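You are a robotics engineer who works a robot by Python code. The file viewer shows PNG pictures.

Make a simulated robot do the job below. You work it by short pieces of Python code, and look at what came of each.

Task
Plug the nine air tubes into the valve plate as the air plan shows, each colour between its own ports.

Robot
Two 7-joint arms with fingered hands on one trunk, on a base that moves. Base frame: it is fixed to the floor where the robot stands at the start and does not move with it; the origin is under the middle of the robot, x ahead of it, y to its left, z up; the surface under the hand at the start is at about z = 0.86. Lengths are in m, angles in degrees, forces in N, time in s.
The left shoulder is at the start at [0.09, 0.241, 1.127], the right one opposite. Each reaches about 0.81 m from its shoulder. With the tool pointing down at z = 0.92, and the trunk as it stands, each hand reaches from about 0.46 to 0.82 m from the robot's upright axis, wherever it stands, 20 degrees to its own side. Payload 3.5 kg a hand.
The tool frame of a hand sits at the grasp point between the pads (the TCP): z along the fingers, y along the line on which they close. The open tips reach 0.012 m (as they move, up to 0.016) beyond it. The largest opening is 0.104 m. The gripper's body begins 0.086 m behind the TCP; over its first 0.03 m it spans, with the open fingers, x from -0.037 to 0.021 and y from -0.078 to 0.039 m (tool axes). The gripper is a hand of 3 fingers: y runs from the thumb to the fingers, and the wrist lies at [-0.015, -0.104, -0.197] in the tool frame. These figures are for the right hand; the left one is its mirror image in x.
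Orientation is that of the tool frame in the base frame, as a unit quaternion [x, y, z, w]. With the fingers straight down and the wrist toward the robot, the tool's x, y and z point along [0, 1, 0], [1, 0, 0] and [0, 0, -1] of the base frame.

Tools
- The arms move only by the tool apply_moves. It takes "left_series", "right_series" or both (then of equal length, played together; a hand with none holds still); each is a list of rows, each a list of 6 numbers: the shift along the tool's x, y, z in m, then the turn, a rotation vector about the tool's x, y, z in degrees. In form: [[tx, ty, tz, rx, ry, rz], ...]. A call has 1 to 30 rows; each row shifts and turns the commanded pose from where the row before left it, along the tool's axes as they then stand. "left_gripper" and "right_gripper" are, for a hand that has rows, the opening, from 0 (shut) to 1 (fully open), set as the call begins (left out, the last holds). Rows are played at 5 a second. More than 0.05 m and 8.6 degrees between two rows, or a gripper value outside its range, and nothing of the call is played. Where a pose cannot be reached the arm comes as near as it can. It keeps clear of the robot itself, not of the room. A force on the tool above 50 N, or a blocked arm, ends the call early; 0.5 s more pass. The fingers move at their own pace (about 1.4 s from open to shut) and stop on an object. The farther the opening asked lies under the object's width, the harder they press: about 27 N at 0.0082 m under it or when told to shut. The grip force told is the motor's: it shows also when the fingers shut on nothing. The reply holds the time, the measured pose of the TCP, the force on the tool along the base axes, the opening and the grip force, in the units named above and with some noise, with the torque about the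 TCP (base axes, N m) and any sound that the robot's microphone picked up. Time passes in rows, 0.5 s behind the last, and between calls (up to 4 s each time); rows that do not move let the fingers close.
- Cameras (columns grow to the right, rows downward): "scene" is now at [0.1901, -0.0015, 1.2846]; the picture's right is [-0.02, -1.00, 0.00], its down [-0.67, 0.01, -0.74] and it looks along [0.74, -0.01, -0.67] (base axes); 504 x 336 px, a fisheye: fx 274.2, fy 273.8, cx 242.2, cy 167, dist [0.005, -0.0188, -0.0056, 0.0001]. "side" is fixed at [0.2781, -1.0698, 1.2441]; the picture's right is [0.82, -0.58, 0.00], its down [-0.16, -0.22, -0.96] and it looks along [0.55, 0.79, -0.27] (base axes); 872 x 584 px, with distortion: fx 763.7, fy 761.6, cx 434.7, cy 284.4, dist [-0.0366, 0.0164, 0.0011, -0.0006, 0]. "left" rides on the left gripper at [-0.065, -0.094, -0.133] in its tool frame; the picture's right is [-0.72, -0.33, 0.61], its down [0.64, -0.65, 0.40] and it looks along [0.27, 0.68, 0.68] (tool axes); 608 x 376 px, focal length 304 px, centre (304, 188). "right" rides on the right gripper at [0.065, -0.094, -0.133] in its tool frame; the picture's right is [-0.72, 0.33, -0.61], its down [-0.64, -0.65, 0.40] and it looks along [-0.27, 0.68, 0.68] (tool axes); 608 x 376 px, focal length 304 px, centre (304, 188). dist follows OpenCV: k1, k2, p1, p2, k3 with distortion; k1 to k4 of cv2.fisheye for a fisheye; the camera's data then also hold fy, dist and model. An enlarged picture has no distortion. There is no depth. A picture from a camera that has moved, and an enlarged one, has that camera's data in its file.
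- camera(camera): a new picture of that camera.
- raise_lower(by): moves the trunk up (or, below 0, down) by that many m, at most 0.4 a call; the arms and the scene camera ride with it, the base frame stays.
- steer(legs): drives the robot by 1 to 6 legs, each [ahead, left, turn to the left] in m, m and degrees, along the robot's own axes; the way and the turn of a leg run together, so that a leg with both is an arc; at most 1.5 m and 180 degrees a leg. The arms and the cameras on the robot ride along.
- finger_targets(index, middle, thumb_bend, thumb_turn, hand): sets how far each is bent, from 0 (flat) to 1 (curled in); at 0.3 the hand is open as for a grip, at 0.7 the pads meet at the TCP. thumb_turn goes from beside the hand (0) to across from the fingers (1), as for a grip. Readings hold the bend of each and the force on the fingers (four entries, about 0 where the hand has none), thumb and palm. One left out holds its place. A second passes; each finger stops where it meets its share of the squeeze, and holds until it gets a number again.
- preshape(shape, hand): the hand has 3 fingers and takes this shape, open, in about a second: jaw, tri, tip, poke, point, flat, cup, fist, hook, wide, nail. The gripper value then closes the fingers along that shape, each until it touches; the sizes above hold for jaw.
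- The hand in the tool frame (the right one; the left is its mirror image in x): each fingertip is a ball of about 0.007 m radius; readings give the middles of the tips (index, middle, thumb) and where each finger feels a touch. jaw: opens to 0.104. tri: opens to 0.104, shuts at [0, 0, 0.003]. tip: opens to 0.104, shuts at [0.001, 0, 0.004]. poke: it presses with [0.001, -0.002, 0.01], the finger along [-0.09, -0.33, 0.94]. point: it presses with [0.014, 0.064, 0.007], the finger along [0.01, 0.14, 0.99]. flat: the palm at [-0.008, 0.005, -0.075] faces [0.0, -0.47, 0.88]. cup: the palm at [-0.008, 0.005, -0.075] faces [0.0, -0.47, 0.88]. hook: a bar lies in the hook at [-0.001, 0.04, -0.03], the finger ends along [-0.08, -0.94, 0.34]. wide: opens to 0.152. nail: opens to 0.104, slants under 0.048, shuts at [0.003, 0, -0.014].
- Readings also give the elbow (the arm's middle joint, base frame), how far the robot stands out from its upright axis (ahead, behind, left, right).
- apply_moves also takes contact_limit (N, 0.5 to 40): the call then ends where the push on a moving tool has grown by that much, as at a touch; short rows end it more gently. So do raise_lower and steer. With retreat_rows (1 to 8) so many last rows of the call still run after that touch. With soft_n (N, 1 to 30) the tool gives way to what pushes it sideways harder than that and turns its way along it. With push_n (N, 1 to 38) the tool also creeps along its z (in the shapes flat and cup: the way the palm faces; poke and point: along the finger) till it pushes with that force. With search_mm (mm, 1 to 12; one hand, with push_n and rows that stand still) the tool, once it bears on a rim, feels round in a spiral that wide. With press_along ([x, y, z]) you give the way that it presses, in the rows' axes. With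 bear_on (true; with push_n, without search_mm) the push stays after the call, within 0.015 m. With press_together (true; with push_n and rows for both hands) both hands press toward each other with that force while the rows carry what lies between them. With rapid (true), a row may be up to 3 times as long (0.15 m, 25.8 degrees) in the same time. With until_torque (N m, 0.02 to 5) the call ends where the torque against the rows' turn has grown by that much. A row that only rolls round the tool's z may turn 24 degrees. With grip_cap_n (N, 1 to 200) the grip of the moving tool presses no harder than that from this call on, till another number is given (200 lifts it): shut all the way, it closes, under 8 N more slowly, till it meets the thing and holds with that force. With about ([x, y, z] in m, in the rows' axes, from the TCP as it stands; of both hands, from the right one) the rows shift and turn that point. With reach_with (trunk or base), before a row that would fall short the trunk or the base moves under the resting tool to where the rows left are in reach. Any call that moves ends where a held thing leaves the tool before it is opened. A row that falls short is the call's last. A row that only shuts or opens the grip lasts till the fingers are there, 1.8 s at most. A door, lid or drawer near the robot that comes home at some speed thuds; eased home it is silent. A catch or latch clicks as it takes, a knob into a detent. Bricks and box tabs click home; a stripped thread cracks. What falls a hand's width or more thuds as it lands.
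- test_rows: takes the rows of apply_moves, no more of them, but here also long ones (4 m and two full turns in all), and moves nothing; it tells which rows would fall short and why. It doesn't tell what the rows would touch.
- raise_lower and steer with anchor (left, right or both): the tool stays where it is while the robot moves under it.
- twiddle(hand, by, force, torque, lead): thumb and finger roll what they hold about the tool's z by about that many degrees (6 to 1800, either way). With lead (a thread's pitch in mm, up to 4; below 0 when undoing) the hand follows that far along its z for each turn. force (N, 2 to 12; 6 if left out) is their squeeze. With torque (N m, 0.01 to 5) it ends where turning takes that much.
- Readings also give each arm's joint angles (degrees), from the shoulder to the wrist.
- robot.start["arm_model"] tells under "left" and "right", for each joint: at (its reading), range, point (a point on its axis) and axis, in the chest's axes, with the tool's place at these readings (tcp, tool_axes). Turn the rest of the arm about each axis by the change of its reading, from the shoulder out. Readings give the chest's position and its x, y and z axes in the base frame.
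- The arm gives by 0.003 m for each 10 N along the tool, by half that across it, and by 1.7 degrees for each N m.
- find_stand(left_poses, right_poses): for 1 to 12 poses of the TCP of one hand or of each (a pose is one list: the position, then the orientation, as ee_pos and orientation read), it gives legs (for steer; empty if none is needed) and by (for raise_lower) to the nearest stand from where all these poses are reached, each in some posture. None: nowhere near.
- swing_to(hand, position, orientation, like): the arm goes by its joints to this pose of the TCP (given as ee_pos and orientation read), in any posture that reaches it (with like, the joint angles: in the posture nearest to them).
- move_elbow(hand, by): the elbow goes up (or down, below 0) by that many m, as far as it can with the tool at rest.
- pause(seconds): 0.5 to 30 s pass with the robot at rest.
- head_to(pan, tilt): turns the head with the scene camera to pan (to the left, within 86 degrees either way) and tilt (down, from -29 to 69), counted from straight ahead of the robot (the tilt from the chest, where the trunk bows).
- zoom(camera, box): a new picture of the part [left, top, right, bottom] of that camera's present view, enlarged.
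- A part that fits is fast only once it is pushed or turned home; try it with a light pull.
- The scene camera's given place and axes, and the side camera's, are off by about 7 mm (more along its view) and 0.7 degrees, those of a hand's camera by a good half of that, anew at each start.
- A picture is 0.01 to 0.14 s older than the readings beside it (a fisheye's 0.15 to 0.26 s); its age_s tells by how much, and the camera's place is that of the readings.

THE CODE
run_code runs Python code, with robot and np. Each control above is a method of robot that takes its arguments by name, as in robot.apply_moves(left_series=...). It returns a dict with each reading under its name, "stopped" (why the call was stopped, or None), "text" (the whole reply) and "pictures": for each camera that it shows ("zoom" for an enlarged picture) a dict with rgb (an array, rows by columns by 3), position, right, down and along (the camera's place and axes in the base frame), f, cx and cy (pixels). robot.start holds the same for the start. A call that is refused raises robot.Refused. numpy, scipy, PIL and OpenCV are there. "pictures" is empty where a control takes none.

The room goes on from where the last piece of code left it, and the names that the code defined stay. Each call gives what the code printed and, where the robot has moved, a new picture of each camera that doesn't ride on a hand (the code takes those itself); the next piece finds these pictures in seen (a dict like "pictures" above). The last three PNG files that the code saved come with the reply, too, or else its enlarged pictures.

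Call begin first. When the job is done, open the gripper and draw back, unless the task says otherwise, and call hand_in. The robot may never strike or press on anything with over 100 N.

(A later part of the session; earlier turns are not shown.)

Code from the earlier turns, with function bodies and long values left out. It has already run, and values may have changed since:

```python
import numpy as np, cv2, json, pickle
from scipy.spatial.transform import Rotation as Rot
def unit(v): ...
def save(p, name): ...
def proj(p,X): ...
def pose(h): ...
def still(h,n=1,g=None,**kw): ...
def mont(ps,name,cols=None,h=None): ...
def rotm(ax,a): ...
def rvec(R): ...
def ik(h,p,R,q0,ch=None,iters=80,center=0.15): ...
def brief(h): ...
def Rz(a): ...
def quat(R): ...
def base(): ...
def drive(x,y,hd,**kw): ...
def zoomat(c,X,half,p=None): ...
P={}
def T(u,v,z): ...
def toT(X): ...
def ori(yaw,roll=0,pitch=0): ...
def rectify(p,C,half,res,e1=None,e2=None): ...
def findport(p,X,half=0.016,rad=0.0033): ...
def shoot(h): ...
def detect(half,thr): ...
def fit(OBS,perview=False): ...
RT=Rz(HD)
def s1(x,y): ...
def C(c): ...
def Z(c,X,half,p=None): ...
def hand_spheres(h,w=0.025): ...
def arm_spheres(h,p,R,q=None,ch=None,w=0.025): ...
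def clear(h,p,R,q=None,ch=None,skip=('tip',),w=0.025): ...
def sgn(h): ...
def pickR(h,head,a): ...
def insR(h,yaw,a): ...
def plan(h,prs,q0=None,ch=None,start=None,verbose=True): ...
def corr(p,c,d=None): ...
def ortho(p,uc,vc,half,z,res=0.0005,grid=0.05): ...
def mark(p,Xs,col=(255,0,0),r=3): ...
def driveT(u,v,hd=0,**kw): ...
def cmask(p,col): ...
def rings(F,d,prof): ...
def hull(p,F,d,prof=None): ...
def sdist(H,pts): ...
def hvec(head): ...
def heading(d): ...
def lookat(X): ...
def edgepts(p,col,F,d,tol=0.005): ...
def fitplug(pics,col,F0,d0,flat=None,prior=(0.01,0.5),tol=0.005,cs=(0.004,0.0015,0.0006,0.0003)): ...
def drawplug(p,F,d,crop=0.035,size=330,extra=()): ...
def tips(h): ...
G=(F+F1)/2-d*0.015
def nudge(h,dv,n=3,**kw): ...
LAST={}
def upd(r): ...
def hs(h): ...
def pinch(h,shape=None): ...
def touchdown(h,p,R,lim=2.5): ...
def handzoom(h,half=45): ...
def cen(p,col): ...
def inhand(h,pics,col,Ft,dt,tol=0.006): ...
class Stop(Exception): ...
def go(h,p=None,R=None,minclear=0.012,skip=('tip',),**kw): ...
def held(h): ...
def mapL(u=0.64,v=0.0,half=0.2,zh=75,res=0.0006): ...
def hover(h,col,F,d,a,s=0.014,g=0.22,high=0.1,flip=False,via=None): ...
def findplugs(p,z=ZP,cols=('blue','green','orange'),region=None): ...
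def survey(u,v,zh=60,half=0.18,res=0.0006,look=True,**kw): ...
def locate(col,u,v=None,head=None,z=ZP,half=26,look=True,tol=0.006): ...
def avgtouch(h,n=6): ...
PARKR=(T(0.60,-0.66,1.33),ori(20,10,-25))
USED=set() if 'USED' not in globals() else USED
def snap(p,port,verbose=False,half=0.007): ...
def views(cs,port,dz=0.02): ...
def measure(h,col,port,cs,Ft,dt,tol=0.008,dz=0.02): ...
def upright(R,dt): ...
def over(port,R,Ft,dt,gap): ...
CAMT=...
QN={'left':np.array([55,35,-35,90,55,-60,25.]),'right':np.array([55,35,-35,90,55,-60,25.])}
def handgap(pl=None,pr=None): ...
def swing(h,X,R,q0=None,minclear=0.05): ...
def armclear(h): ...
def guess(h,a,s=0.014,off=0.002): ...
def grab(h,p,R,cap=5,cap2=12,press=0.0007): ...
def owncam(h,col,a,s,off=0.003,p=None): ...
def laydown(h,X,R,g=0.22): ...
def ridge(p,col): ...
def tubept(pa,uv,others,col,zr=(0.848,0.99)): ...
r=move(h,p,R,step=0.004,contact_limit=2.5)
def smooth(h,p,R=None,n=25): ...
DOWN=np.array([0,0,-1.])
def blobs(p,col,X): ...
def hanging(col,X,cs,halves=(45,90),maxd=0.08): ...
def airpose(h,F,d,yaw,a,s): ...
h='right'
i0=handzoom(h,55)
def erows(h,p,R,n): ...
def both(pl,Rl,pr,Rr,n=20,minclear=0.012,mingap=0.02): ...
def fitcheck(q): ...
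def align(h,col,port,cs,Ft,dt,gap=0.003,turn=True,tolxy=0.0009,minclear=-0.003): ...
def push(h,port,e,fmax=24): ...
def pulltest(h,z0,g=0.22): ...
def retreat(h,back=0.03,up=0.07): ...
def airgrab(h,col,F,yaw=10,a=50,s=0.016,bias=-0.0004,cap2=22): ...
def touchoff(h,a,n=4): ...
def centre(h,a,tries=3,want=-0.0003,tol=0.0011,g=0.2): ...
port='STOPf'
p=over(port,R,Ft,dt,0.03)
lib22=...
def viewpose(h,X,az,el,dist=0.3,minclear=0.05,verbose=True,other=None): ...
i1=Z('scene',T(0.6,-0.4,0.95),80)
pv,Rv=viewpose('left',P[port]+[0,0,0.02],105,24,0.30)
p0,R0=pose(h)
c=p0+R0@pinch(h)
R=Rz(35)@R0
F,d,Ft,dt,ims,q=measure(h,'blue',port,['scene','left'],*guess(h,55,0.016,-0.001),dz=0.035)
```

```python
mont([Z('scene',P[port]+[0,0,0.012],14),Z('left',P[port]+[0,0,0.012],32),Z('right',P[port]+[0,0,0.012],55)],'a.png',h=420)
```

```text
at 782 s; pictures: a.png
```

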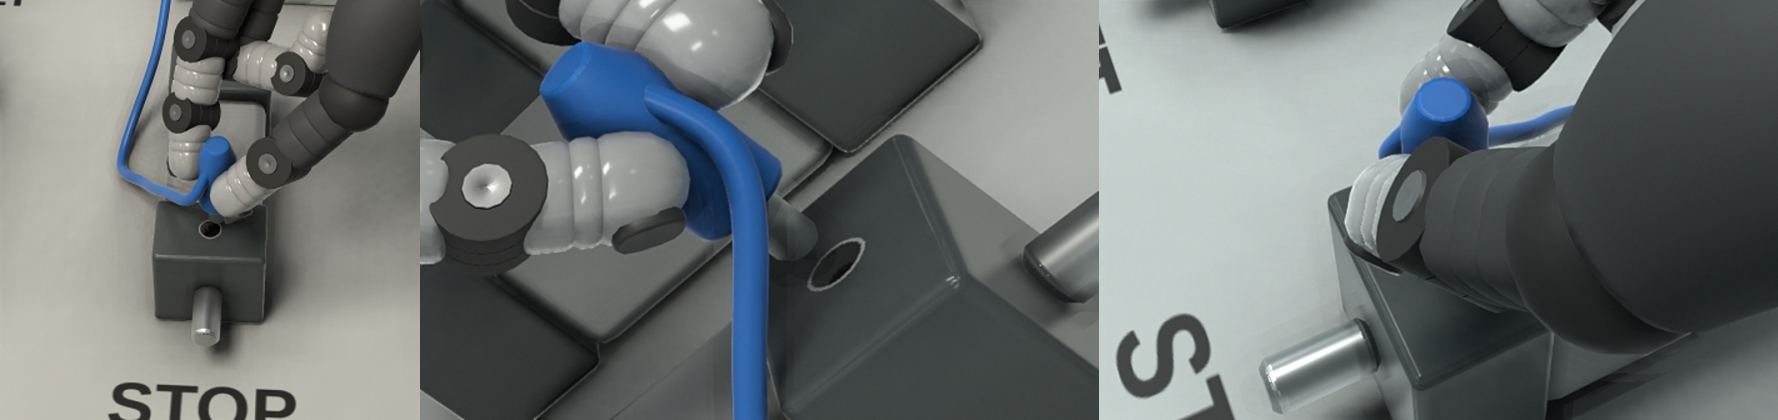

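```python
still(h,4,g=0.0,grip_cap_n=20)
ok,z0=push(h,port,np.array([0,0,-0.005])); print(hs(h))
ims=[Z('left',P[port]+[0,0,0.015],32)]
if ok and pulltest(h,z0,g=0.26):
    USED.add(port); retreat(h); ims+=[Z('scene',P[port]+[0,0,0.015],18),Z('left',P[port]+[0,0,0.015],32)]
mont(ims,'a.png',h=376)
```

```text
push 0.2:1.2 0.4:2.4 -0.1:4.2 ON RIM?  []
t=786.2 w=0.0054 ff=19.9 F=[-0.24, 0.51, 4.19] ffs=[19.0, 0.0, 18.6] tips=[0.0006, 0.0115, 0.0042],[-0.0002, -0.0091, 0.0027] touch=[[0.0003, 0.0082, 0.0032], None, [-0.0008, -0.0042, 0.0017]]
at 786 s; pictures: scene, side, a.png
```

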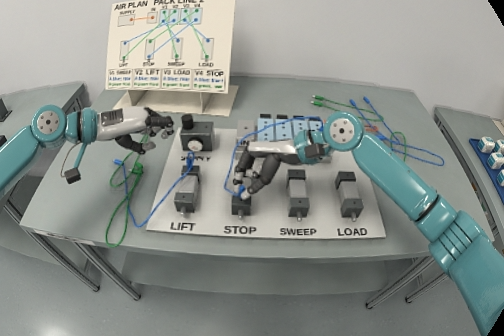

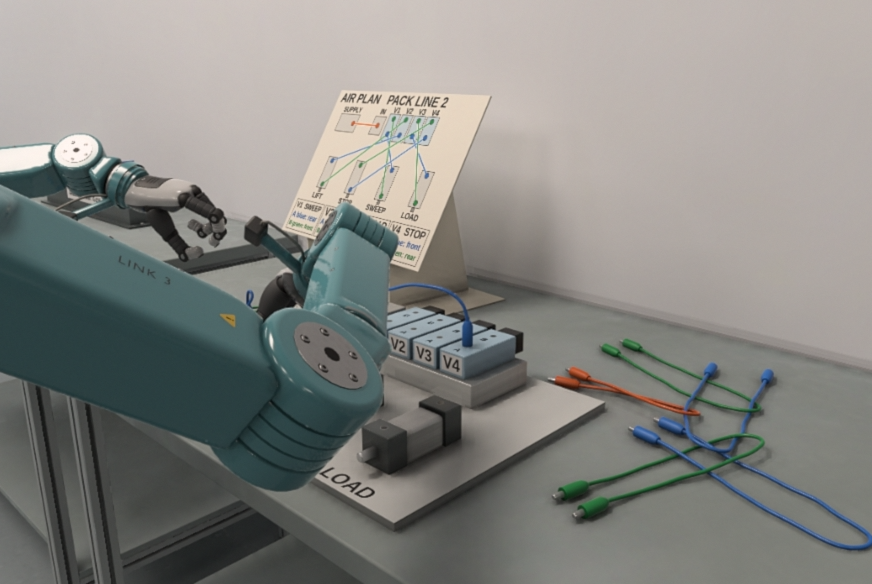

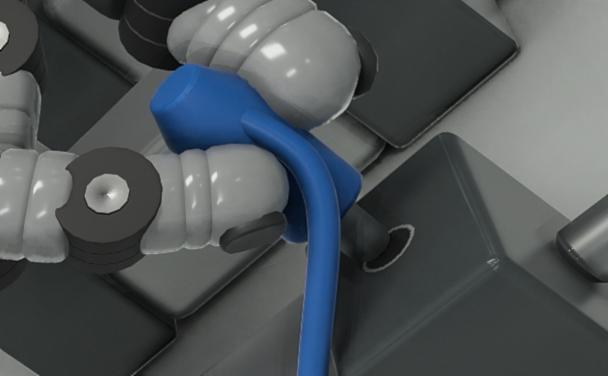

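```python
def bright(p,gam=0.6):
    q=dict(p); q['rgb']=(255*(np.asarray(p['rgb'])/255.)**gam).astype(np.uint8); return q
def crop(p,X,half,size=450):
    im=np.asarray(p['rgb']).astype(np.uint8); u=proj(p,X); sc=p['f']/((X-p['position'])@p['along']); k=size/(2*half*sc)
    A=np.array([[k,0,size/2-k*(u[0]-0.5)-0.5],[0,k,size/2-k*(u[1]-0.5)-0.5]]); return cv2.warpAffine(im,A,(size,size),flags=cv2.INTER_CUBIC)
a=bright(Z('scene',P[port],12)); b=bright(Z('left',P[port],20))
mont([crop(a,P[port],0.014),crop(b,P[port],0.014)],'a.png')
```

```text
at 786 s; pictures: a.png
```

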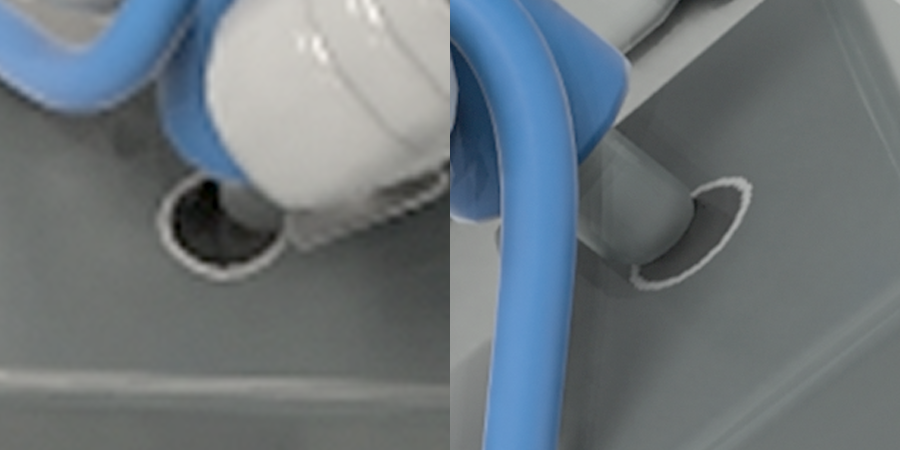

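```python
for i in range(6):
    nudge(h,[0,0,0.0012],2)
    if LAST[h+'_mean force'][2]<0.7 and (pose(h)[0][2]-z0)>0.001: break
nudge(h,T(-0.0012,0.002,0),3); print(hs(h),(pose(h)[0][2]-z0))
a=bright(Z('scene',P[port],12)); b=bright(Z('left',P[port],20))
mont([crop(a,P[port],0.014),crop(b,P[port],0.014)],'a.png')
```

```text
t=789.3 w=0.0054 ff=20.0 F=[0.16, 0.09, 0.06] ffs=[18.0, 0.0, 18.5] tips=[0.0006, 0.0115, 0.0042],[-0.0002, -0.0091, 0.0027] touch=[[0.0005, 0.0075, 0.0031], None, [-0.0009, -0.0034, 0.0023]] 0.0012999999999999678
at 789 s; pictures: scene, side, a.png
```

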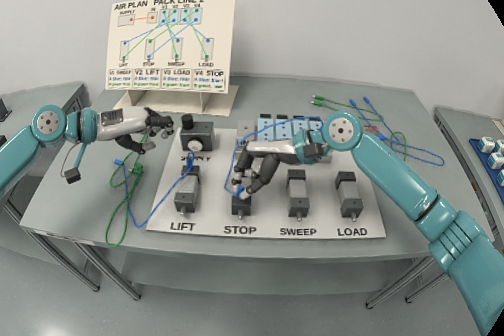

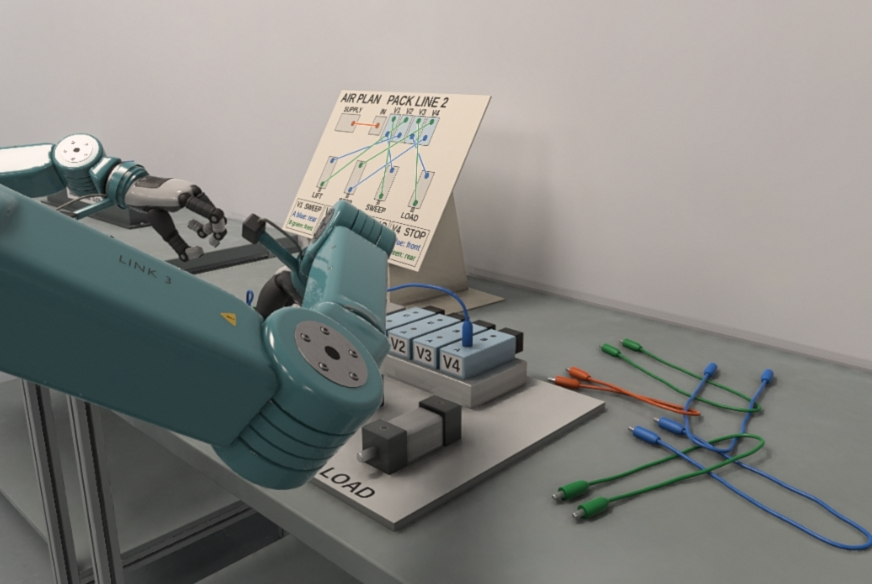

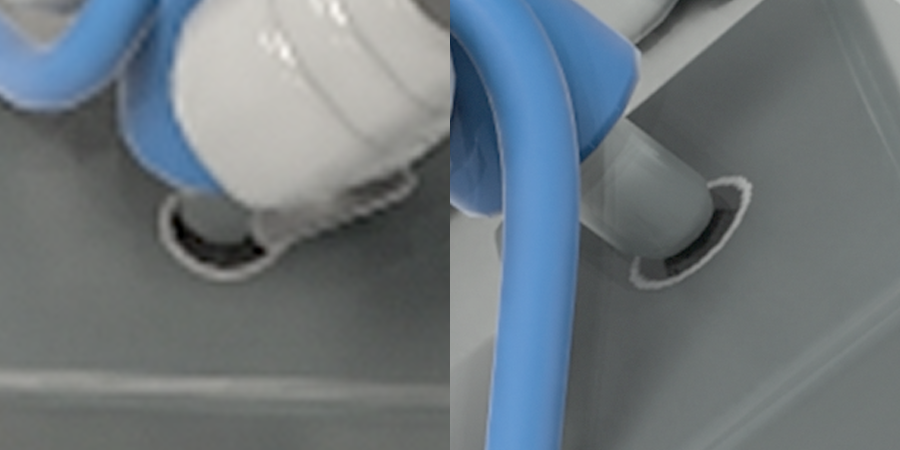

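```python
lib23 = r'''
def bright(p,gam=0.6):
    q=dict(p); q['rgb']=(255*(np.asarray(p['rgb'])/255.)**gam).astype(np.uint8); return q
def crop(p,X,half,size=450):
    im=np.asarray(p['rgb']).astype(np.uint8); u=proj(p,X); sc=p['f']/((X-p['position'])@p['along']); k=size/(2*half*sc)
    A=np.array([[k,0,size/2-k*(u[0]-0.5)-0.5],[0,k,size/2-k*(u[1]-0.5)-0.5]]); return cv2.warpAffine(im,A,(size,size),flags=cv2.INTER_CUBIC)
def close(cs,X,half=0.014,size=380):
    return [crop(bright(Z(c,X,{'scene':12,'side':24}.get(c,max(24,half*1500)))),X,half,size) for c in cs]
def finish(h,port,e,cs,cap=20,g=0.26):
    still(h,4,g=0.0,grip_cap_n=cap)
    ok,z0=push(h,port,e); print(hs(h)); G['z0']=z0
    if not ok:
        mont(close(cs,P[port]+[0,0,0.003]),'a.png'); raise Stop('no snap')
    USED.add(port)
    if not pulltest(h,z0,g=g):
        mont(close(cs,P[port]+[0,0,0.01],0.03),'a.png'); raise Stop('pull test open')
    retreat(h)
    return close(cs,P[port]+[0,0,0.012],0.03,300)
G={}
'''
open('lib23.py','w').write(lib23); exec(lib23)
mont(finish(h,port,np.array([0,0,-0.0013]),['scene','left']),'a.png')
```

```text
push 0.1:-0.2 0.9:0.5 2.5:1.6 2.7:3.0 3.0:3.6 3.5:4.0 3.3:4.1 5.2:5.6 4.8:6.0 5.3:7.5 7.6:9.4 7.9:9.6 8.6:12.3 8.9:12.3 12.1:10.6 SNAP ['heard: snap']
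t=804.4 w=0.0054 ff=19.8 F=[0.28, -0.32, 10.55] ffs=[19.0, 0.0, 19.3] tips=[0.0006, 0.0115, 0.0042],[0.0019, -0.0081, 0.0028] touch=[[-0.0002, 0.0078, 0.0031], None, [0.0007, -0.0041, 0.0017]]
pull 11.9:8.1 10.6:5.1 10.2:1.8 10.1:0.5 10.8:-0.2 9.9:-0.3 10.1:-2.5 HOLDS
at 819 s; pictures: scene, side, a.png
```

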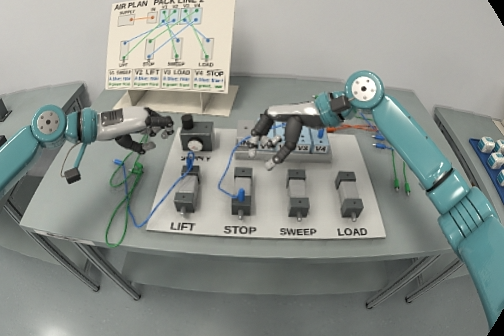

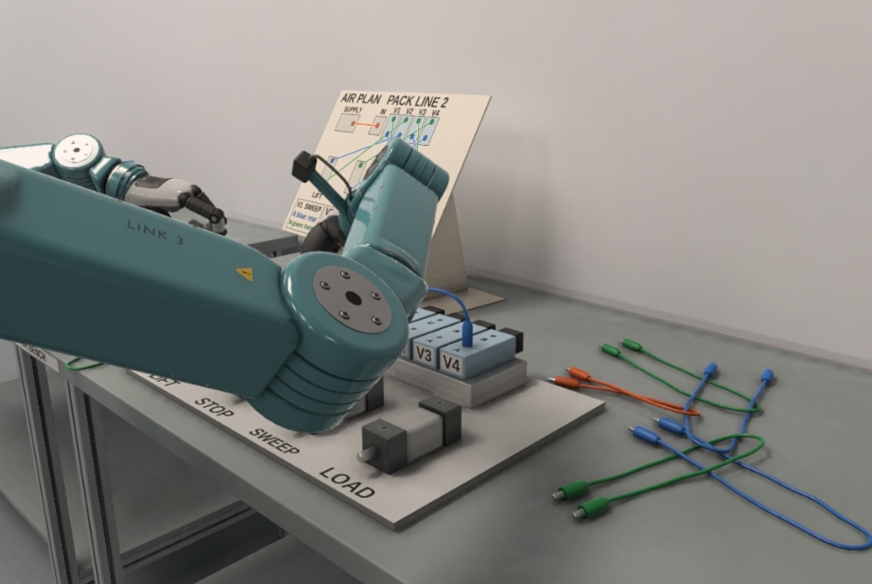

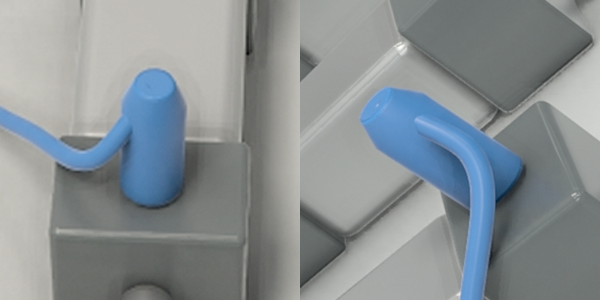

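```python
go('left',pose('left')[0]+[0,0,0.1],quiet=True); go('left',T(0.52,-0.17,1.24),ori(-15,-25,-10),quiet=True)
go('right',pose('right')[0]+[0,0,0.08],quiet=True); go('right',T(0.58,-0.66,1.25),ori(20,15,-10),quiet=True); print(brief('left'),'\n',brief('right'))
L,im=survey(0.62,-0.05,zh=60,half=0.22); save(im,'a.png')
mont([Z('scene',T(0.62,-0.06,0.86),25),Z('scene',T(0.78,-0.07,0.86),20)],'b.png')
```

```text
left p=[ 0.5428 -0.0714  1.2428] z=[ 0.15 -0.43 -0.89] y=[0.99 0.   0.16] F=[0.2, 0.5, 0.5] w=0.0208 ff=0.0 q=[102.0, 63.1, -54.7, 112.6, 93.3, -75.0, 49.4] 
 right p=[ 0.6926 -0.5416  1.2486] z=[ 0.01  0.31 -0.95] y=[0.87 0.47 0.17] F=[-0.3, -0.4, -0.3] w=0.0277 ff=0.1 q=[93.5, 53.1, -38.4, 90.7, 86.3, -89.5, 21.2]
0 blue [ 0.655 -0.016] 72 0.79
at 827 s; pictures: scene, side, a.png, b.png
```

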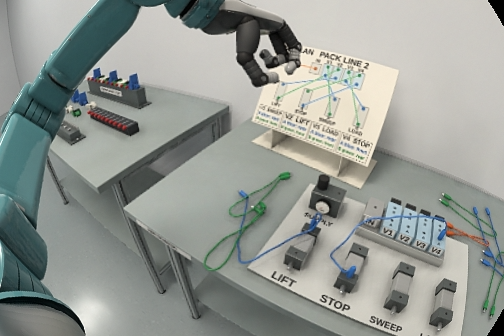

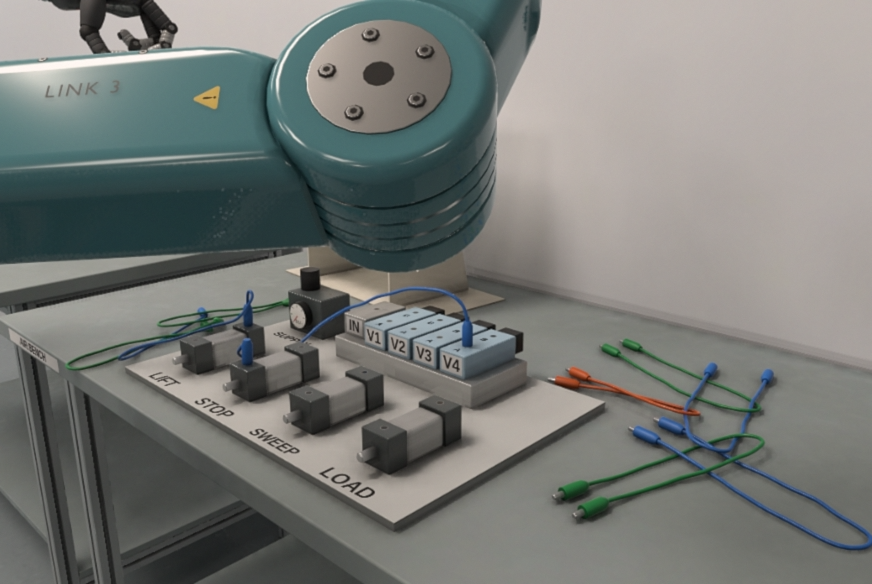

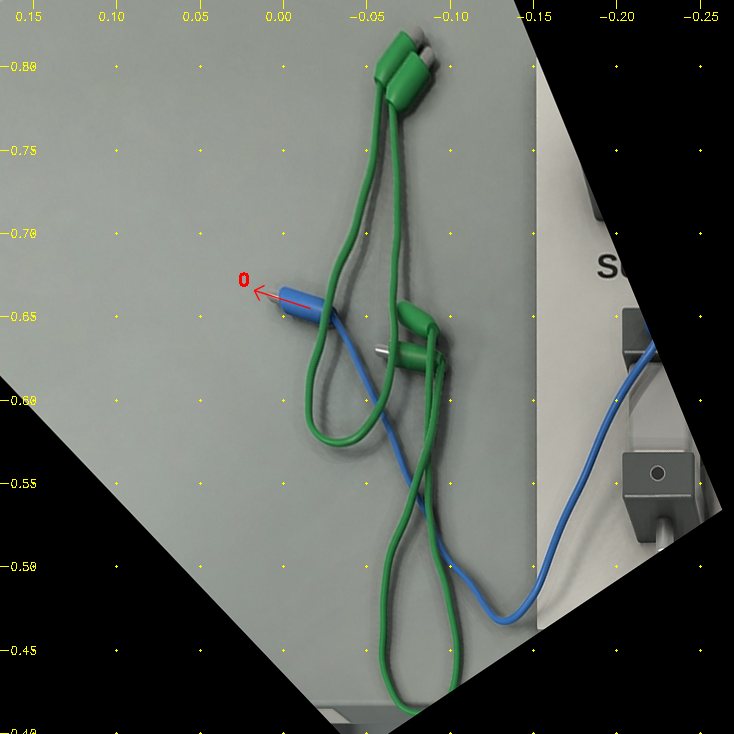

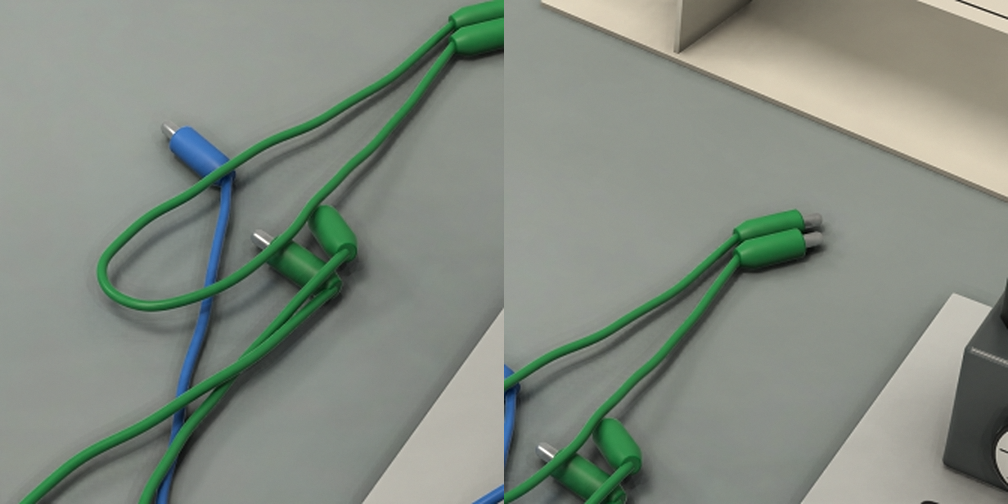

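```python
lib24 = r'''
def cloud(col,pics,lo,hi,res=0.0015,thr=0.35):
    "points of the bench-frame box that lie on the colour's middle line in all pictures"
    g=[np.arange(a,b,res) for a,b in zip(lo,hi)]; U=np.stack(np.meshgrid(*g,indexing='ij'),-1).reshape(-1,3); X=U@RT.T; S=np.ones(len(X)); idx=np.arange(len(X))
    for p in pics:
        D=ridge(p,col); u=proj(p,X[idx])-0.5; sc=p['f']/((X[idx]-p['position'])@p['along']); H,W=D.shape
        ok=(u[:,0]>0)&(u[:,0]<W-1)&(u[:,1]>0)&(u[:,1]<H-1); v=np.zeros(len(idx)); ui=np.round(u[ok]).astype(int); v[ok]=D[ui[:,1],ui[:,0]]/(0.0017*sc[ok])
        idx=idx[v>thr]
        if not len(idx): break
    return U[idx]
def slices(U,axis,step=0.02,link=0.006):
    from scipy.cluster.hierarchy import fclusterdata
    if not len(U): print('none'); return
    for c in np.arange(np.ceil(U[:,axis].min()/step)*step,U[:,axis].max(),step):
        V=U[np.abs(U[:,axis]-c)<0.0016]
        if len(V)<2: continue
        lab=fclusterdata(V,link,criterion='distance'); print(' ; '.join('%.3f %.3f %.3f(%.0f)'%(*V[lab==k].mean(0),np.ptp(V[lab==k][:,2])*1000) for k in np.unique(lab)))
'''
open('lib24.py','w').write(lib24); exec(lib24)
X=T(0.66,-0.43,0.93); pics=[Z('scene',X,70),Z('side',X,110),Z('right',X,110)]
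slices(cloud('blue',pics,(0.5,-0.56,0.858),(0.78,-0.28,1.03),0.002),1,0.03)
print('green'); X=T(0.62,-0.05,0.86); pics=[Z('scene',X,45),Z('side',X,70),Z('left',X,80)]
slices(cloud('green',pics[:2],(0.5,-0.12,0.849),(0.74,0.0,0.89),0.001),0,0.02)
mont(pics,'a.png',h=376)
```

```text
0.706 -0.540 0.937(34)
0.696 -0.510 0.985(6)
0.688 -0.480 0.985(2)
0.686 -0.450 0.976(0)
0.681 -0.420 0.965(2)
0.676 -0.390 0.950(0)
0.674 -0.360 0.937(2)
0.657 -0.330 0.915(2)
green
0.501 -0.097 0.870(3) ; 0.500 -0.063 0.858(4)
0.520 -0.093 0.867(3) ; 0.520 -0.072 0.860(4)
0.540 -0.098 0.886(7) ; 0.540 -0.085 0.863(7)
0.560 -0.098 0.880(4) ; 0.560 -0.086 0.860(8)
0.580 -0.020 0.858(10) ; 0.580 -0.089 0.860(4) ; 0.580 -0.102 0.890(0) ; 0.580 -0.099 0.878(5) ; 0.580 -0.057 0.865(4) ; 0.580 -0.073 0.881(4)
0.600 -0.019 0.863(3) ; 0.600 -0.011 0.849(1) ; 0.600 -0.067 0.866(4) ; 0.600 -0.090 0.885(10) ; 0.600 -0.100 0.877(6) ; 0.600 -0.093 0.863(6)
0.620 -0.023 0.863(4) ; 0.620 -0.092 0.885(10) ; 0.620 -0.092 0.855(7) ; 0.620 -0.081 0.864(28)
0.640 -0.029 0.863(4) ; 0.640 -0.076 0.878(3) ; 0.640 -0.082 0.865(19)
0.660 -0.076 0.875(3) ; 0.660 -0.066 0.858(12) ; 0.660 -0.032 0.863(3) ; 0.659 -0.023 0.849(0)
0.680 -0.076 0.871(3) ; 0.680 -0.069 0.860(3) ; 0.680 -0.038 0.861(4) ; 0.681 -0.028 0.849(0)
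0.700 -0.045 0.860(3) ; 0.700 -0.036 0.849(1)
0.720 -0.070 0.860(12)
at 827 s; pictures: a.png
```

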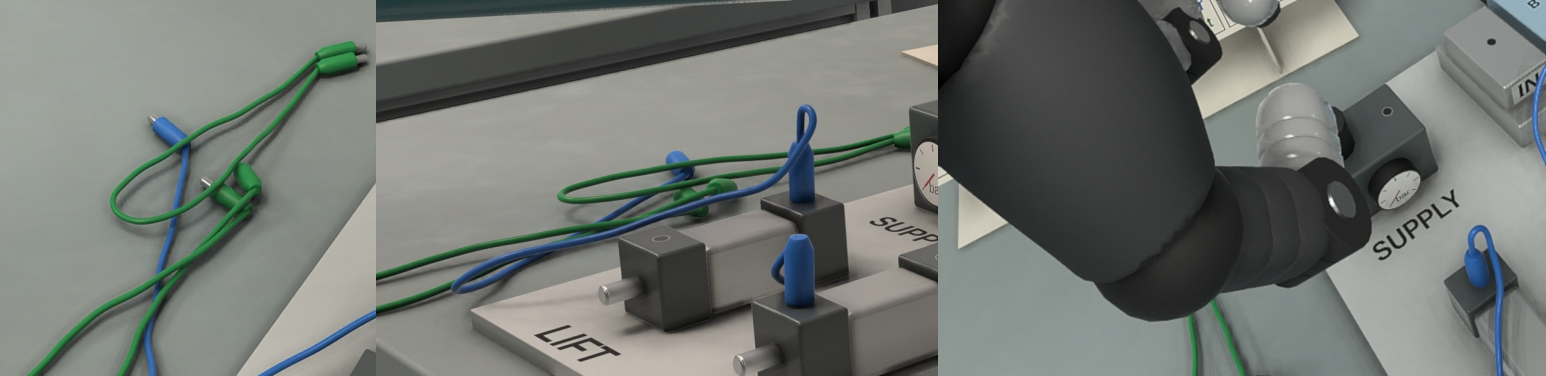

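```python
h='right'; still(h,4,g=0.05,grip_cap_n=5)
R=ori(70,0,0)
go(h,T(0.72,-0.465,1.05),R,quiet=True); go(h,T(0.722,-0.465,0.945),R,step=0.015,quiet=True,minclear=0.005)
r=go(h,T(0.62,-0.465,0.935),R,step=0.01,contact_limit=4,minclear=0.005,quiet=True); print(r['stopped'])
go(h,pose(h)[0]+T(0.015,0,0.1),quiet=True,minclear=0.005)
PARKR=(T(0.58,-0.66,1.25),ori(20,15,-10)); go(h,*PARKR,quiet=True)
lookat(T(0.66,-0.43,0.9)); i0=Z('scene',T(0.66,-0.43,0.9),70)
h='left'; upd(robot.preshape(shape='tip',hand=h)); still(h,6,g=0.16)
X=T(0.613,-0.0225,0.8595); R=ori(-78,0,0); p=X-R@pinch(h)
go(h,p+[0,0,0.12],R,quiet=True); go(h,p+[0,0,0.025],R,fix=1,quiet=True); lookat(X); print(brief(h))
pics=[Z('scene',X,20),Z(h,X,55)]
slices(cloud('green',pics,(0.595,-0.04,0.852),(0.635,-0.005,0.875),0.0007,0.6),0,0.008,0.003)
mont([i0]+[mark(x,[X]) for x in pics],'a.png',h=376)
```

```text
Traceback (most recent call last):
  File "code92", line 3, in <module>
    go(h,T(0.72,-0.465,1.05),R,quiet=True); go(h,T(0.722,-0.465,0.945),R,step=0.015,quiet=True,minclear=0.005)
    ~~^^^^^^^^^^^^^^^^^^^^^^^^^^^^^^^^^^^^
Stop: reach: right hand would fall short: row 4 (row 4: the arm is stretched; short by 0.017 m and 3.0 degrees; the last pose is in reach with the trunk moved by -0.1 m; with reach_with the robot looks for a place from which the rows are in reach)
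at 829 s; pictures: scene, side
```

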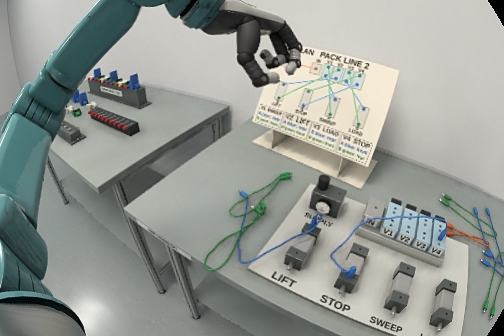

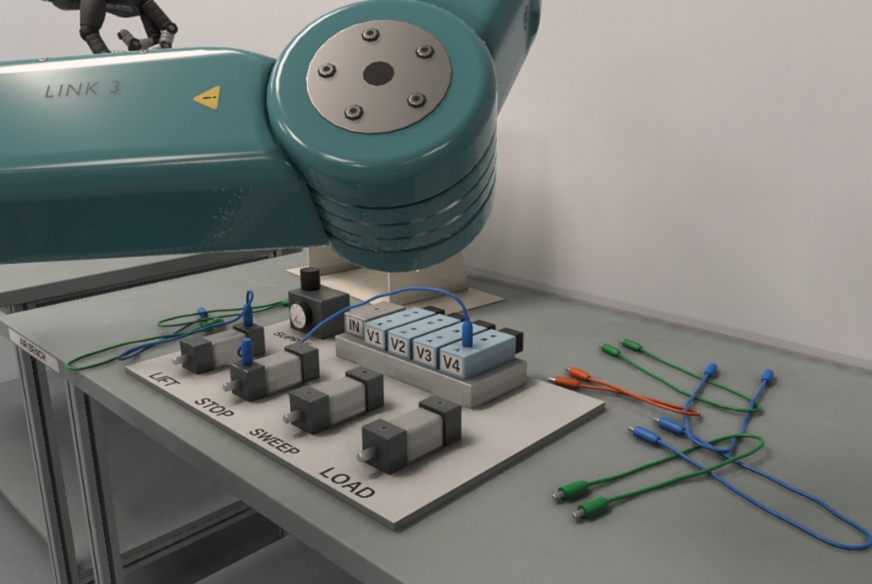

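```python
driveT(0.10,-0.38)
h='right'; R=ori(65,0,0)
go(h,T(0.72,-0.465,1.05),R,quiet=True); go(h,T(0.724,-0.465,0.945),R,step=0.015,quiet=True,minclear=0.005)
r=go(h,T(0.62,-0.465,0.935),R,step=0.01,contact_limit=4,minclear=0.005,quiet=True); print(r['stopped'])
go(h,pose(h)[0]+T(0.015,0,0.1),quiet=True,minclear=0.005)
PARKR=(T(0.62,-0.66,1.25),ori(20,15,-10)); go(h,*PARKR,quiet=True)
lookat(T(0.66,-0.43,0.9)); i0=Z('scene',T(0.66,-0.43,0.9),70)
h='left'; upd(robot.preshape(shape='tip',hand=h)); still(h,6,g=0.16)
X=T(0.613,-0.0225,0.8595); R=ori(-78,0,0); p=X-R@pinch(h)
go(h,p+[0,0,0.12],R,quiet=True); go(h,p+[0,0,0.025],R,fix=1,quiet=True); lookat(X); print(brief(h))
pics=[Z('scene',X,20),Z(h,X,55)]
slices(cloud('green',pics,(0.595,-0.04,0.852),(0.635,-0.005,0.875),0.0007,0.6),0,0.008,0.003)
mont([i0]+[mark(x,[X]) for x in pics],'a.png',h=376)
```

```text
base [ 0.1003 -0.3788] 0.1
None
left p=[0.6057 0.0918 0.8888] z=[ 0.  0. -1.] y=[ 0.38 -0.92 -0.  ] F=[0.2, 0.1, 0.4] w=0.0155 ff=0.0 q=[65.3, 57.5, -61.0, 71.0, 109.6, -73.5, -75.4]
0.600 -0.020 0.863(3)
0.608 -0.021 0.863(3)
at 855 s; pictures: scene, side, a.png
```

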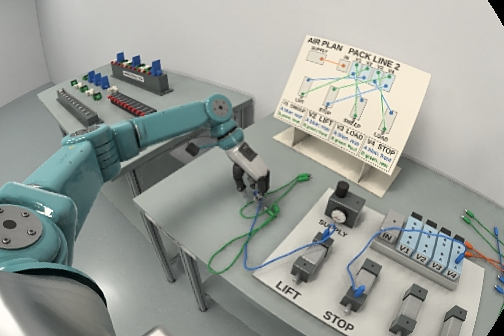

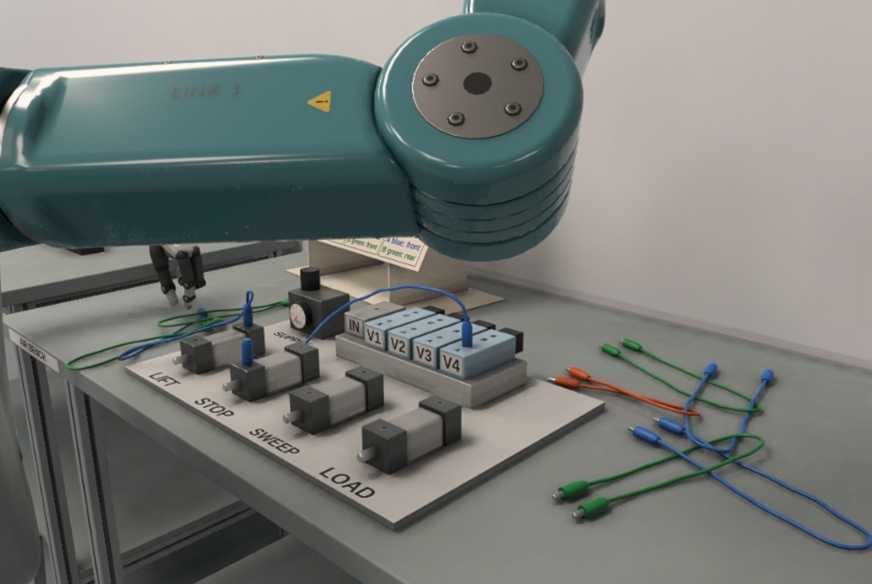

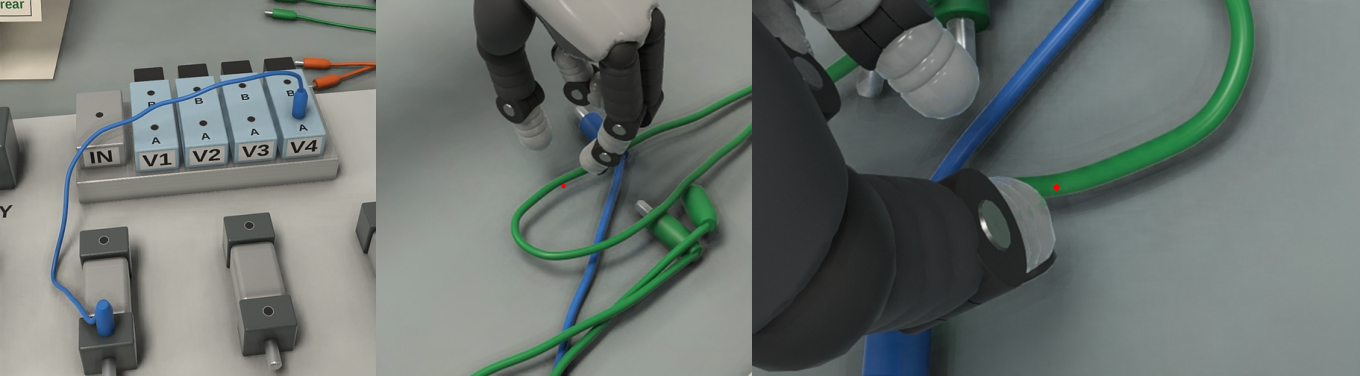

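```python
touchdown(h,p,R); i0=handzoom(h,55)
still(h,9,g=0.0,grip_cap_n=10); print(hs(h)); i1=handzoom(h,55)
go(h,pose(h)[0]+[0,0,0.05],step=0.008,minclear=0,quiet=True); print(hs(h)); i2=handzoom(h,55)
mont([i0,i1,i2,Z('scene',pose(h)[0],35)],'a.png',h=300)
```

```text
down True [0.8577 0.8592]
t=862.4 w=0.0 ff=10.0 F=[0.05, 0.15, 1.13] ffs=[0.1, 0.1, 1.3] tips=[-0.0033, 0.0051, 0.0035],[-0.0009, -0.005, 0.0037] touch=[None, None, [-0.0034, -0.0088, 0.0118]]
t=864.2 w=0.0 ff=10.5 F=[0.1, 0.0, 0.0] ffs=[0.0, 0.0, 0.1] tips=[-0.0033, 0.0051, 0.0035],[-0.0009, -0.005, 0.0037] touch=None
at 864 s; pictures: scene, side, a.png
```

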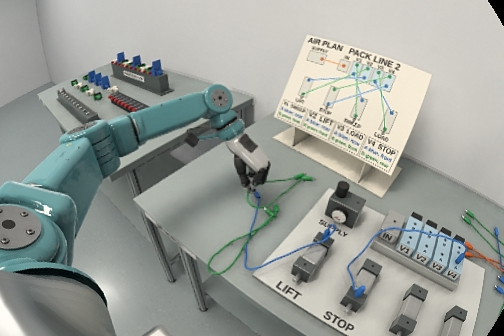

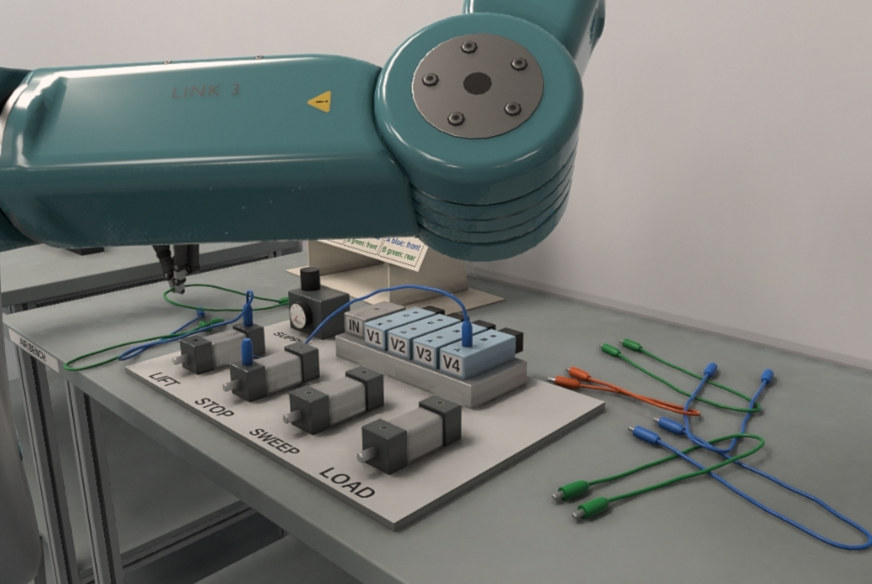

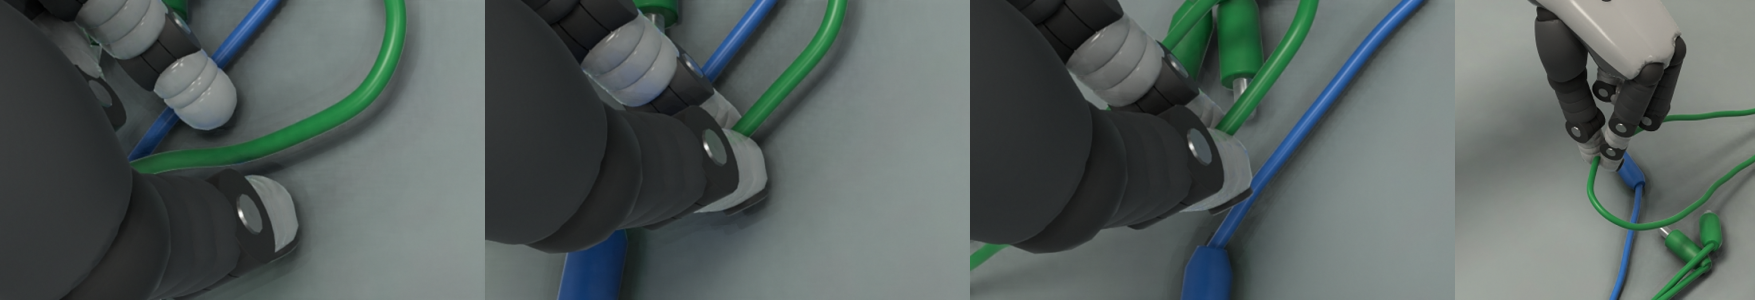

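```python
go(h,T(0.68,-0.05,1.05),ori(-60,0,0),step=0.012,quiet=True)
go(h,T(0.70,-0.06,1.17),ori(-50,0,-15),step=0.008,quiet=True,minclear=0.02); i0=Z('scene',T(0.7,-0.06,1.0),80)
smooth(h,T(0.66,-0.07,1.33),ori(-45,0,-25),25); i1=Z('scene',T(0.7,-0.06,1.0),80)
smooth(h,T(0.64,-0.43,1.33),ori(-45,0,-25),30); print(brief(h))
go('right',T(0.62,-0.62,1.04),insR('right',20,55),g=0.33,quiet=True)
upd(robot.pause(seconds=15)); lookat(T(0.64,-0.43,1.05))
mont([i0,i1,C('right')],'a.png',h=376)
```

```text
left p=[ 0.7093 -0.3045  1.3308] z=[ 0.35 -0.24 -0.91] y=[ 0.75 -0.51  0.42] F=[0.2, -0.9, 0.4] w=0.0 ff=10.2 q=[115.0, 16.4, -63.1, 83.7, 76.3, -67.3, 28.4]
at 902 s; pictures: scene, side, a.png
```

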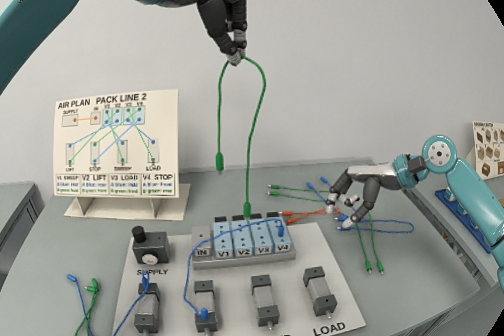

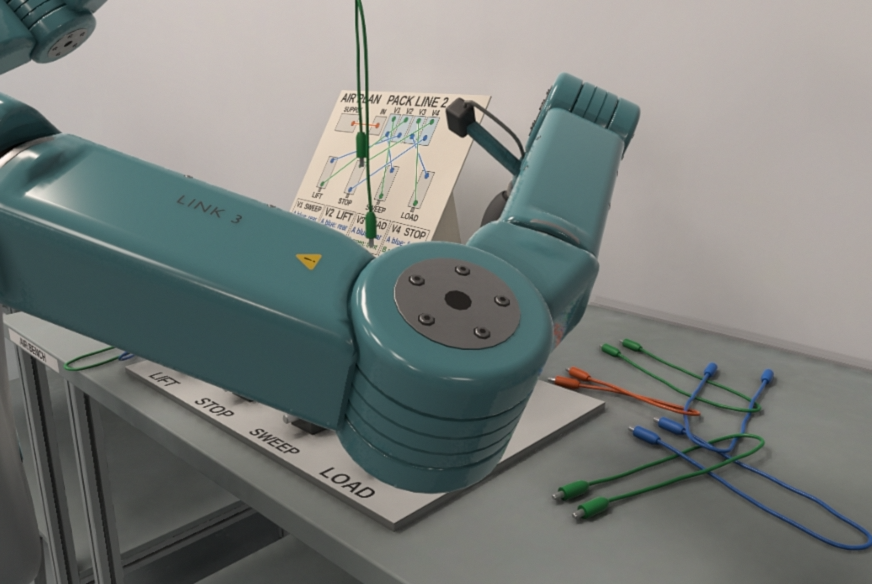

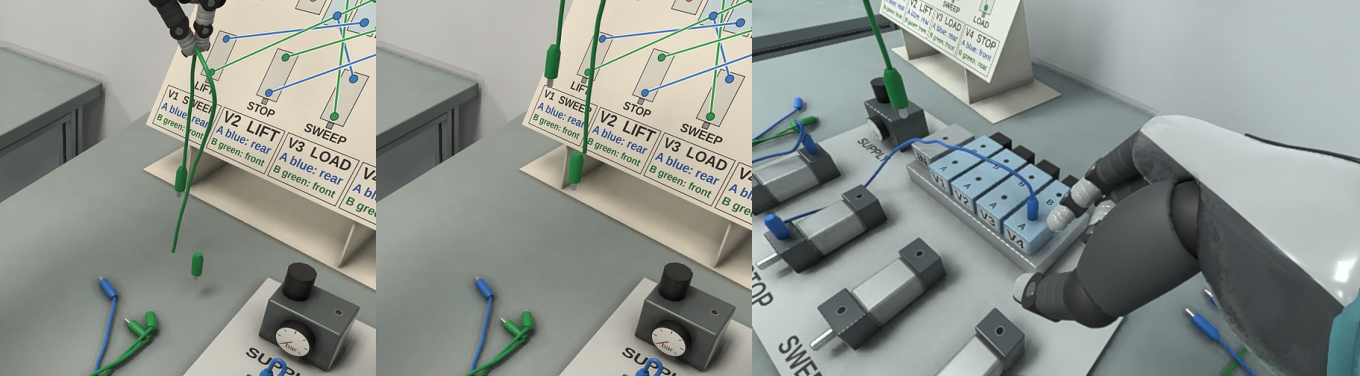

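```python
lib25 = r'''
BIAS={'right':-0.0022,'left':-0.001}
def airgrab(h,col,F,yaw=10,a=55,s=0.017,cap2=11):
    bias=BIAS[h]; p,R,nv=airpose(h,F,DOWN,yaw,a,s); p=p-nv*bias
    gp=handgap(**{'pr' if h=='right' else 'pl':(p,R)})
    if gp<0.012: raise Stop('hands too near %.3f'%gp)
    go(h,p-nv*0.06,R,g=0.33,quiet=True); go(h,p-nv*0.03,R,fix=1,quiet=True); go(h,p,R,step=0.008,fix=1,quiet=True)
    for i in range(4):
        z=Z(h,F+[0,0,0.012],50); F1,d1,q=fitplug([z],col,F,DOWN,prior=(0.002,0.03))
        w=unit(F-z['position']); lat=unit(np.cross(w,DOWN)); e=(F1-d1*s)-(F-DOWN*s); Fe=F+lat*(e@lat)
        P0,R0=pose(h); off=(Fe-DOWN*s-P0-R0@pinch(h))@nv
        print('air off %.1f'%(off*1000),q)
        if q[0][1]<0.4: mont([drawplug(z,F1,d1)],'a.png'); raise Stop('poor fit')
        if abs(off-bias)<0.0008: break
        nudge(h,nv*(off-bias)*0.9,3)
    im=[drawplug(z,F1,d1,size=280)]
    still(h,12,g=0.0,grip_cap_n=4)
    if not held(h): mont(im+[handzoom(h)],'a.png'); raise Stop('no hold')
    centre(h,a)
    still(h,5,g=0.0,grip_cap_n=cap2); print(hs(h))
    G[h]=guess(h,a,s,0.0)
    return im+[handzoom(h)]
def carry(h,port,yaw,other=None,gap=0.03,via=0.03,n=22):
    "bring the held plug upright over the port; other: pose for the other hand"
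    Ft,dt=G[h]; R=upright(pose(h)[1],dt); y0=heading(R[:,1]); R=Rz(yaw-y0)@R; p=over(port,R,Ft,dt,gap)
    o=other or (None,None)
    g=both(*(o+(p+[0,0,via],R)) if h=='right' else (p+[0,0,via],R)+o,n=n)
    go(h,p,R,step=0.01,fix=1,quiet=True,minclear=0.005); print('gap %.3f'%g,hs(h),brief(h),armclear(h))
    lookat(P[port])
'''
open('lib25.py','w').write(lib25); exec(lib25)
h='right'
F,d,ims,q=hanging('green',T(0.64,-0.44,1.04),['scene','right'],maxd=0.05)
im=airgrab(h,'green',F,yaw=20,a=55)
mont(ims+im,'a.png',h=280)
print(toT(pose('left')[0]),toT(pose('right')[0]))
```

```text
hanging [ 0.6398 -0.448   1.0492] [-0.01  0.   -1.  ] [(206, 0.78), (210, 0.78)]
air off -2.5 [(260, 0.84)]
touch off -3.7 4.3
touch off -2.1 5.0
touch off 0.0 3.3
t=926.8 w=0.0117 ff=5.0 F=[0.06, -0.13, -0.11] ffs=[4.2, 0.0, 4.4] tips=[0.0005, 0.0108, 0.0044],[0.0014, -0.0122, 0.0016] touch=[[0.0021, 0.0058, 0.0043], None, [0.0011, -0.0066, 0.0031]]
[ 0.6401 -0.4311  1.3308] [ 0.6423 -0.4513  1.0696]
at 927 s; pictures: scene, side, a.png
```

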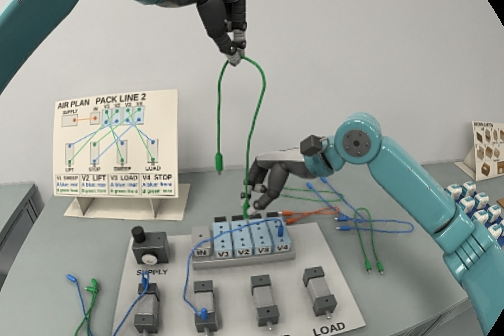

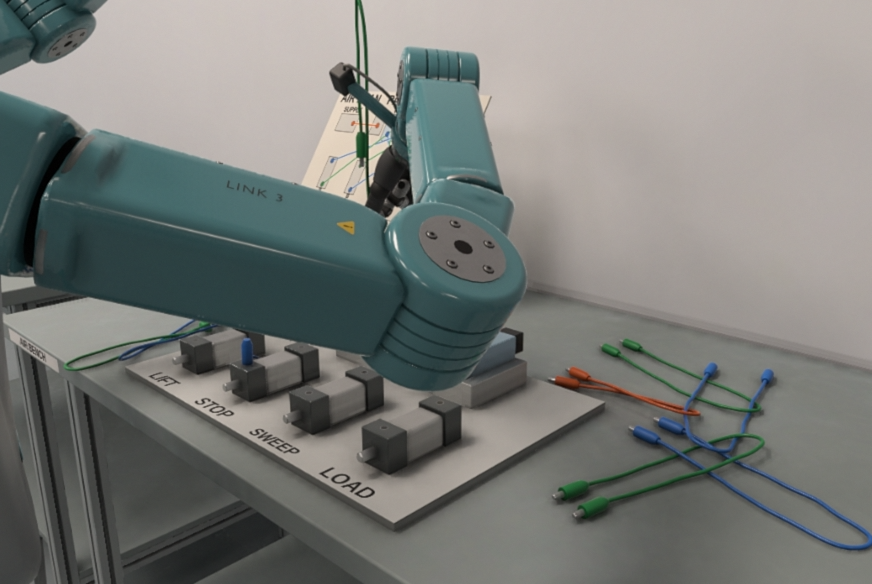

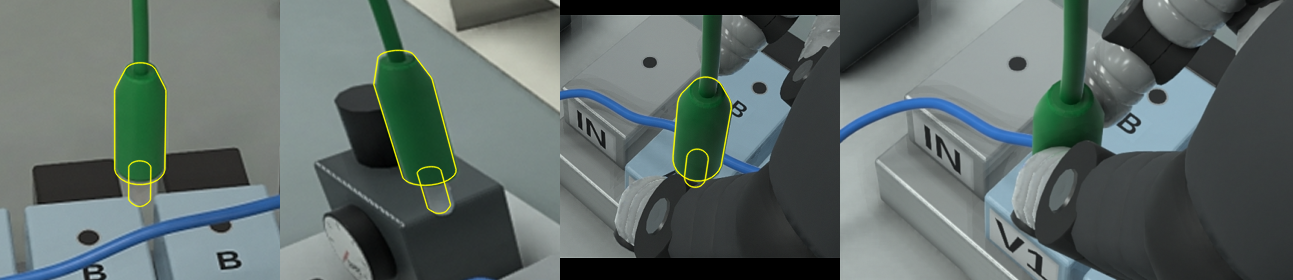

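```python
BIAS={'right':-0.0003,'left':-0.0003}
still(h,5,g=0.0,grip_cap_n=22); port='V3B'
carry(h,port,25,(T(0.68,-0.405,1.17),ori(-45,0,-10)))
cs=['scene','left','right']
F,d,Ft,dt,ims,q=measure(h,'green',port,cs,*G[h],dz=0.035)
if fitcheck(q):
    Ft,dt,e,ims2=align(h,'green',port,cs,Ft,dt); ims=ims2+close(cs[:2],P[port]+[0,0,0.003],size=300)
mont(ims,'a.png',h=300)
```

```text
gap 0.105 t=934.5 w=0.0093 ff=10.1 F=[-0.6, -0.9, -0.7] ffs=[7.4, 0.1, 8.0] tips=[0.0013, 0.0102, 0.0042],[-0.0006, -0.011, 0.0023] touch=[[0.0028, 0.006, 0.0051], None, [0.0003, -0.0058, 0.0028]] right p=[ 0.8352 -0.3465  0.9817] z=[-0.33  0.46 -0.82] y=[0.81 0.59 0.  ] F=[-0.6, -0.9, -0.7] w=0.0093 ff=10.1 q=[74.5, 20.1, -44.1, 47.8, 85.6, -67.1, -2.8] (0.1487, 'wrist', 'valves')
a=52 ytilt=2 s=16.8 off=1.7 offy=-0.9 | tilt=3.0 tip [-0.5 -0.3 30. ] [(206, 0.7), (122, 0.7), (169, 0.57)] [(6, [-0.3, 0.9]), (4, [-1.3, 2.1]), (4, [-1.2, 0.5])]
a=58 ytilt=-4 s=16.8 off=3.1 offy=-0.4 | tilt=7.3 tip [-2.1  0.5  5. ] [(204, 0.52), (121, 0.31), (171, 0.34)] [(5, [-0.5, 0.7]), (4, [-1.0, 2.3]), (4, [-0.0, 1.2])]
Traceback (most recent call last):
  File "code97", line 7, in <module>
    Ft,dt,e,ims2=align(h,'green',port,cs,Ft,dt); ims=ims2+close(cs[:2],P[port]+[0,0,0.003],size=300)
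                 ~~~~~^^^^^^^^^^^^^^^^^^^^^^^^^
Stop: poor fit
at 937 s; pictures: scene, side, a.png
```

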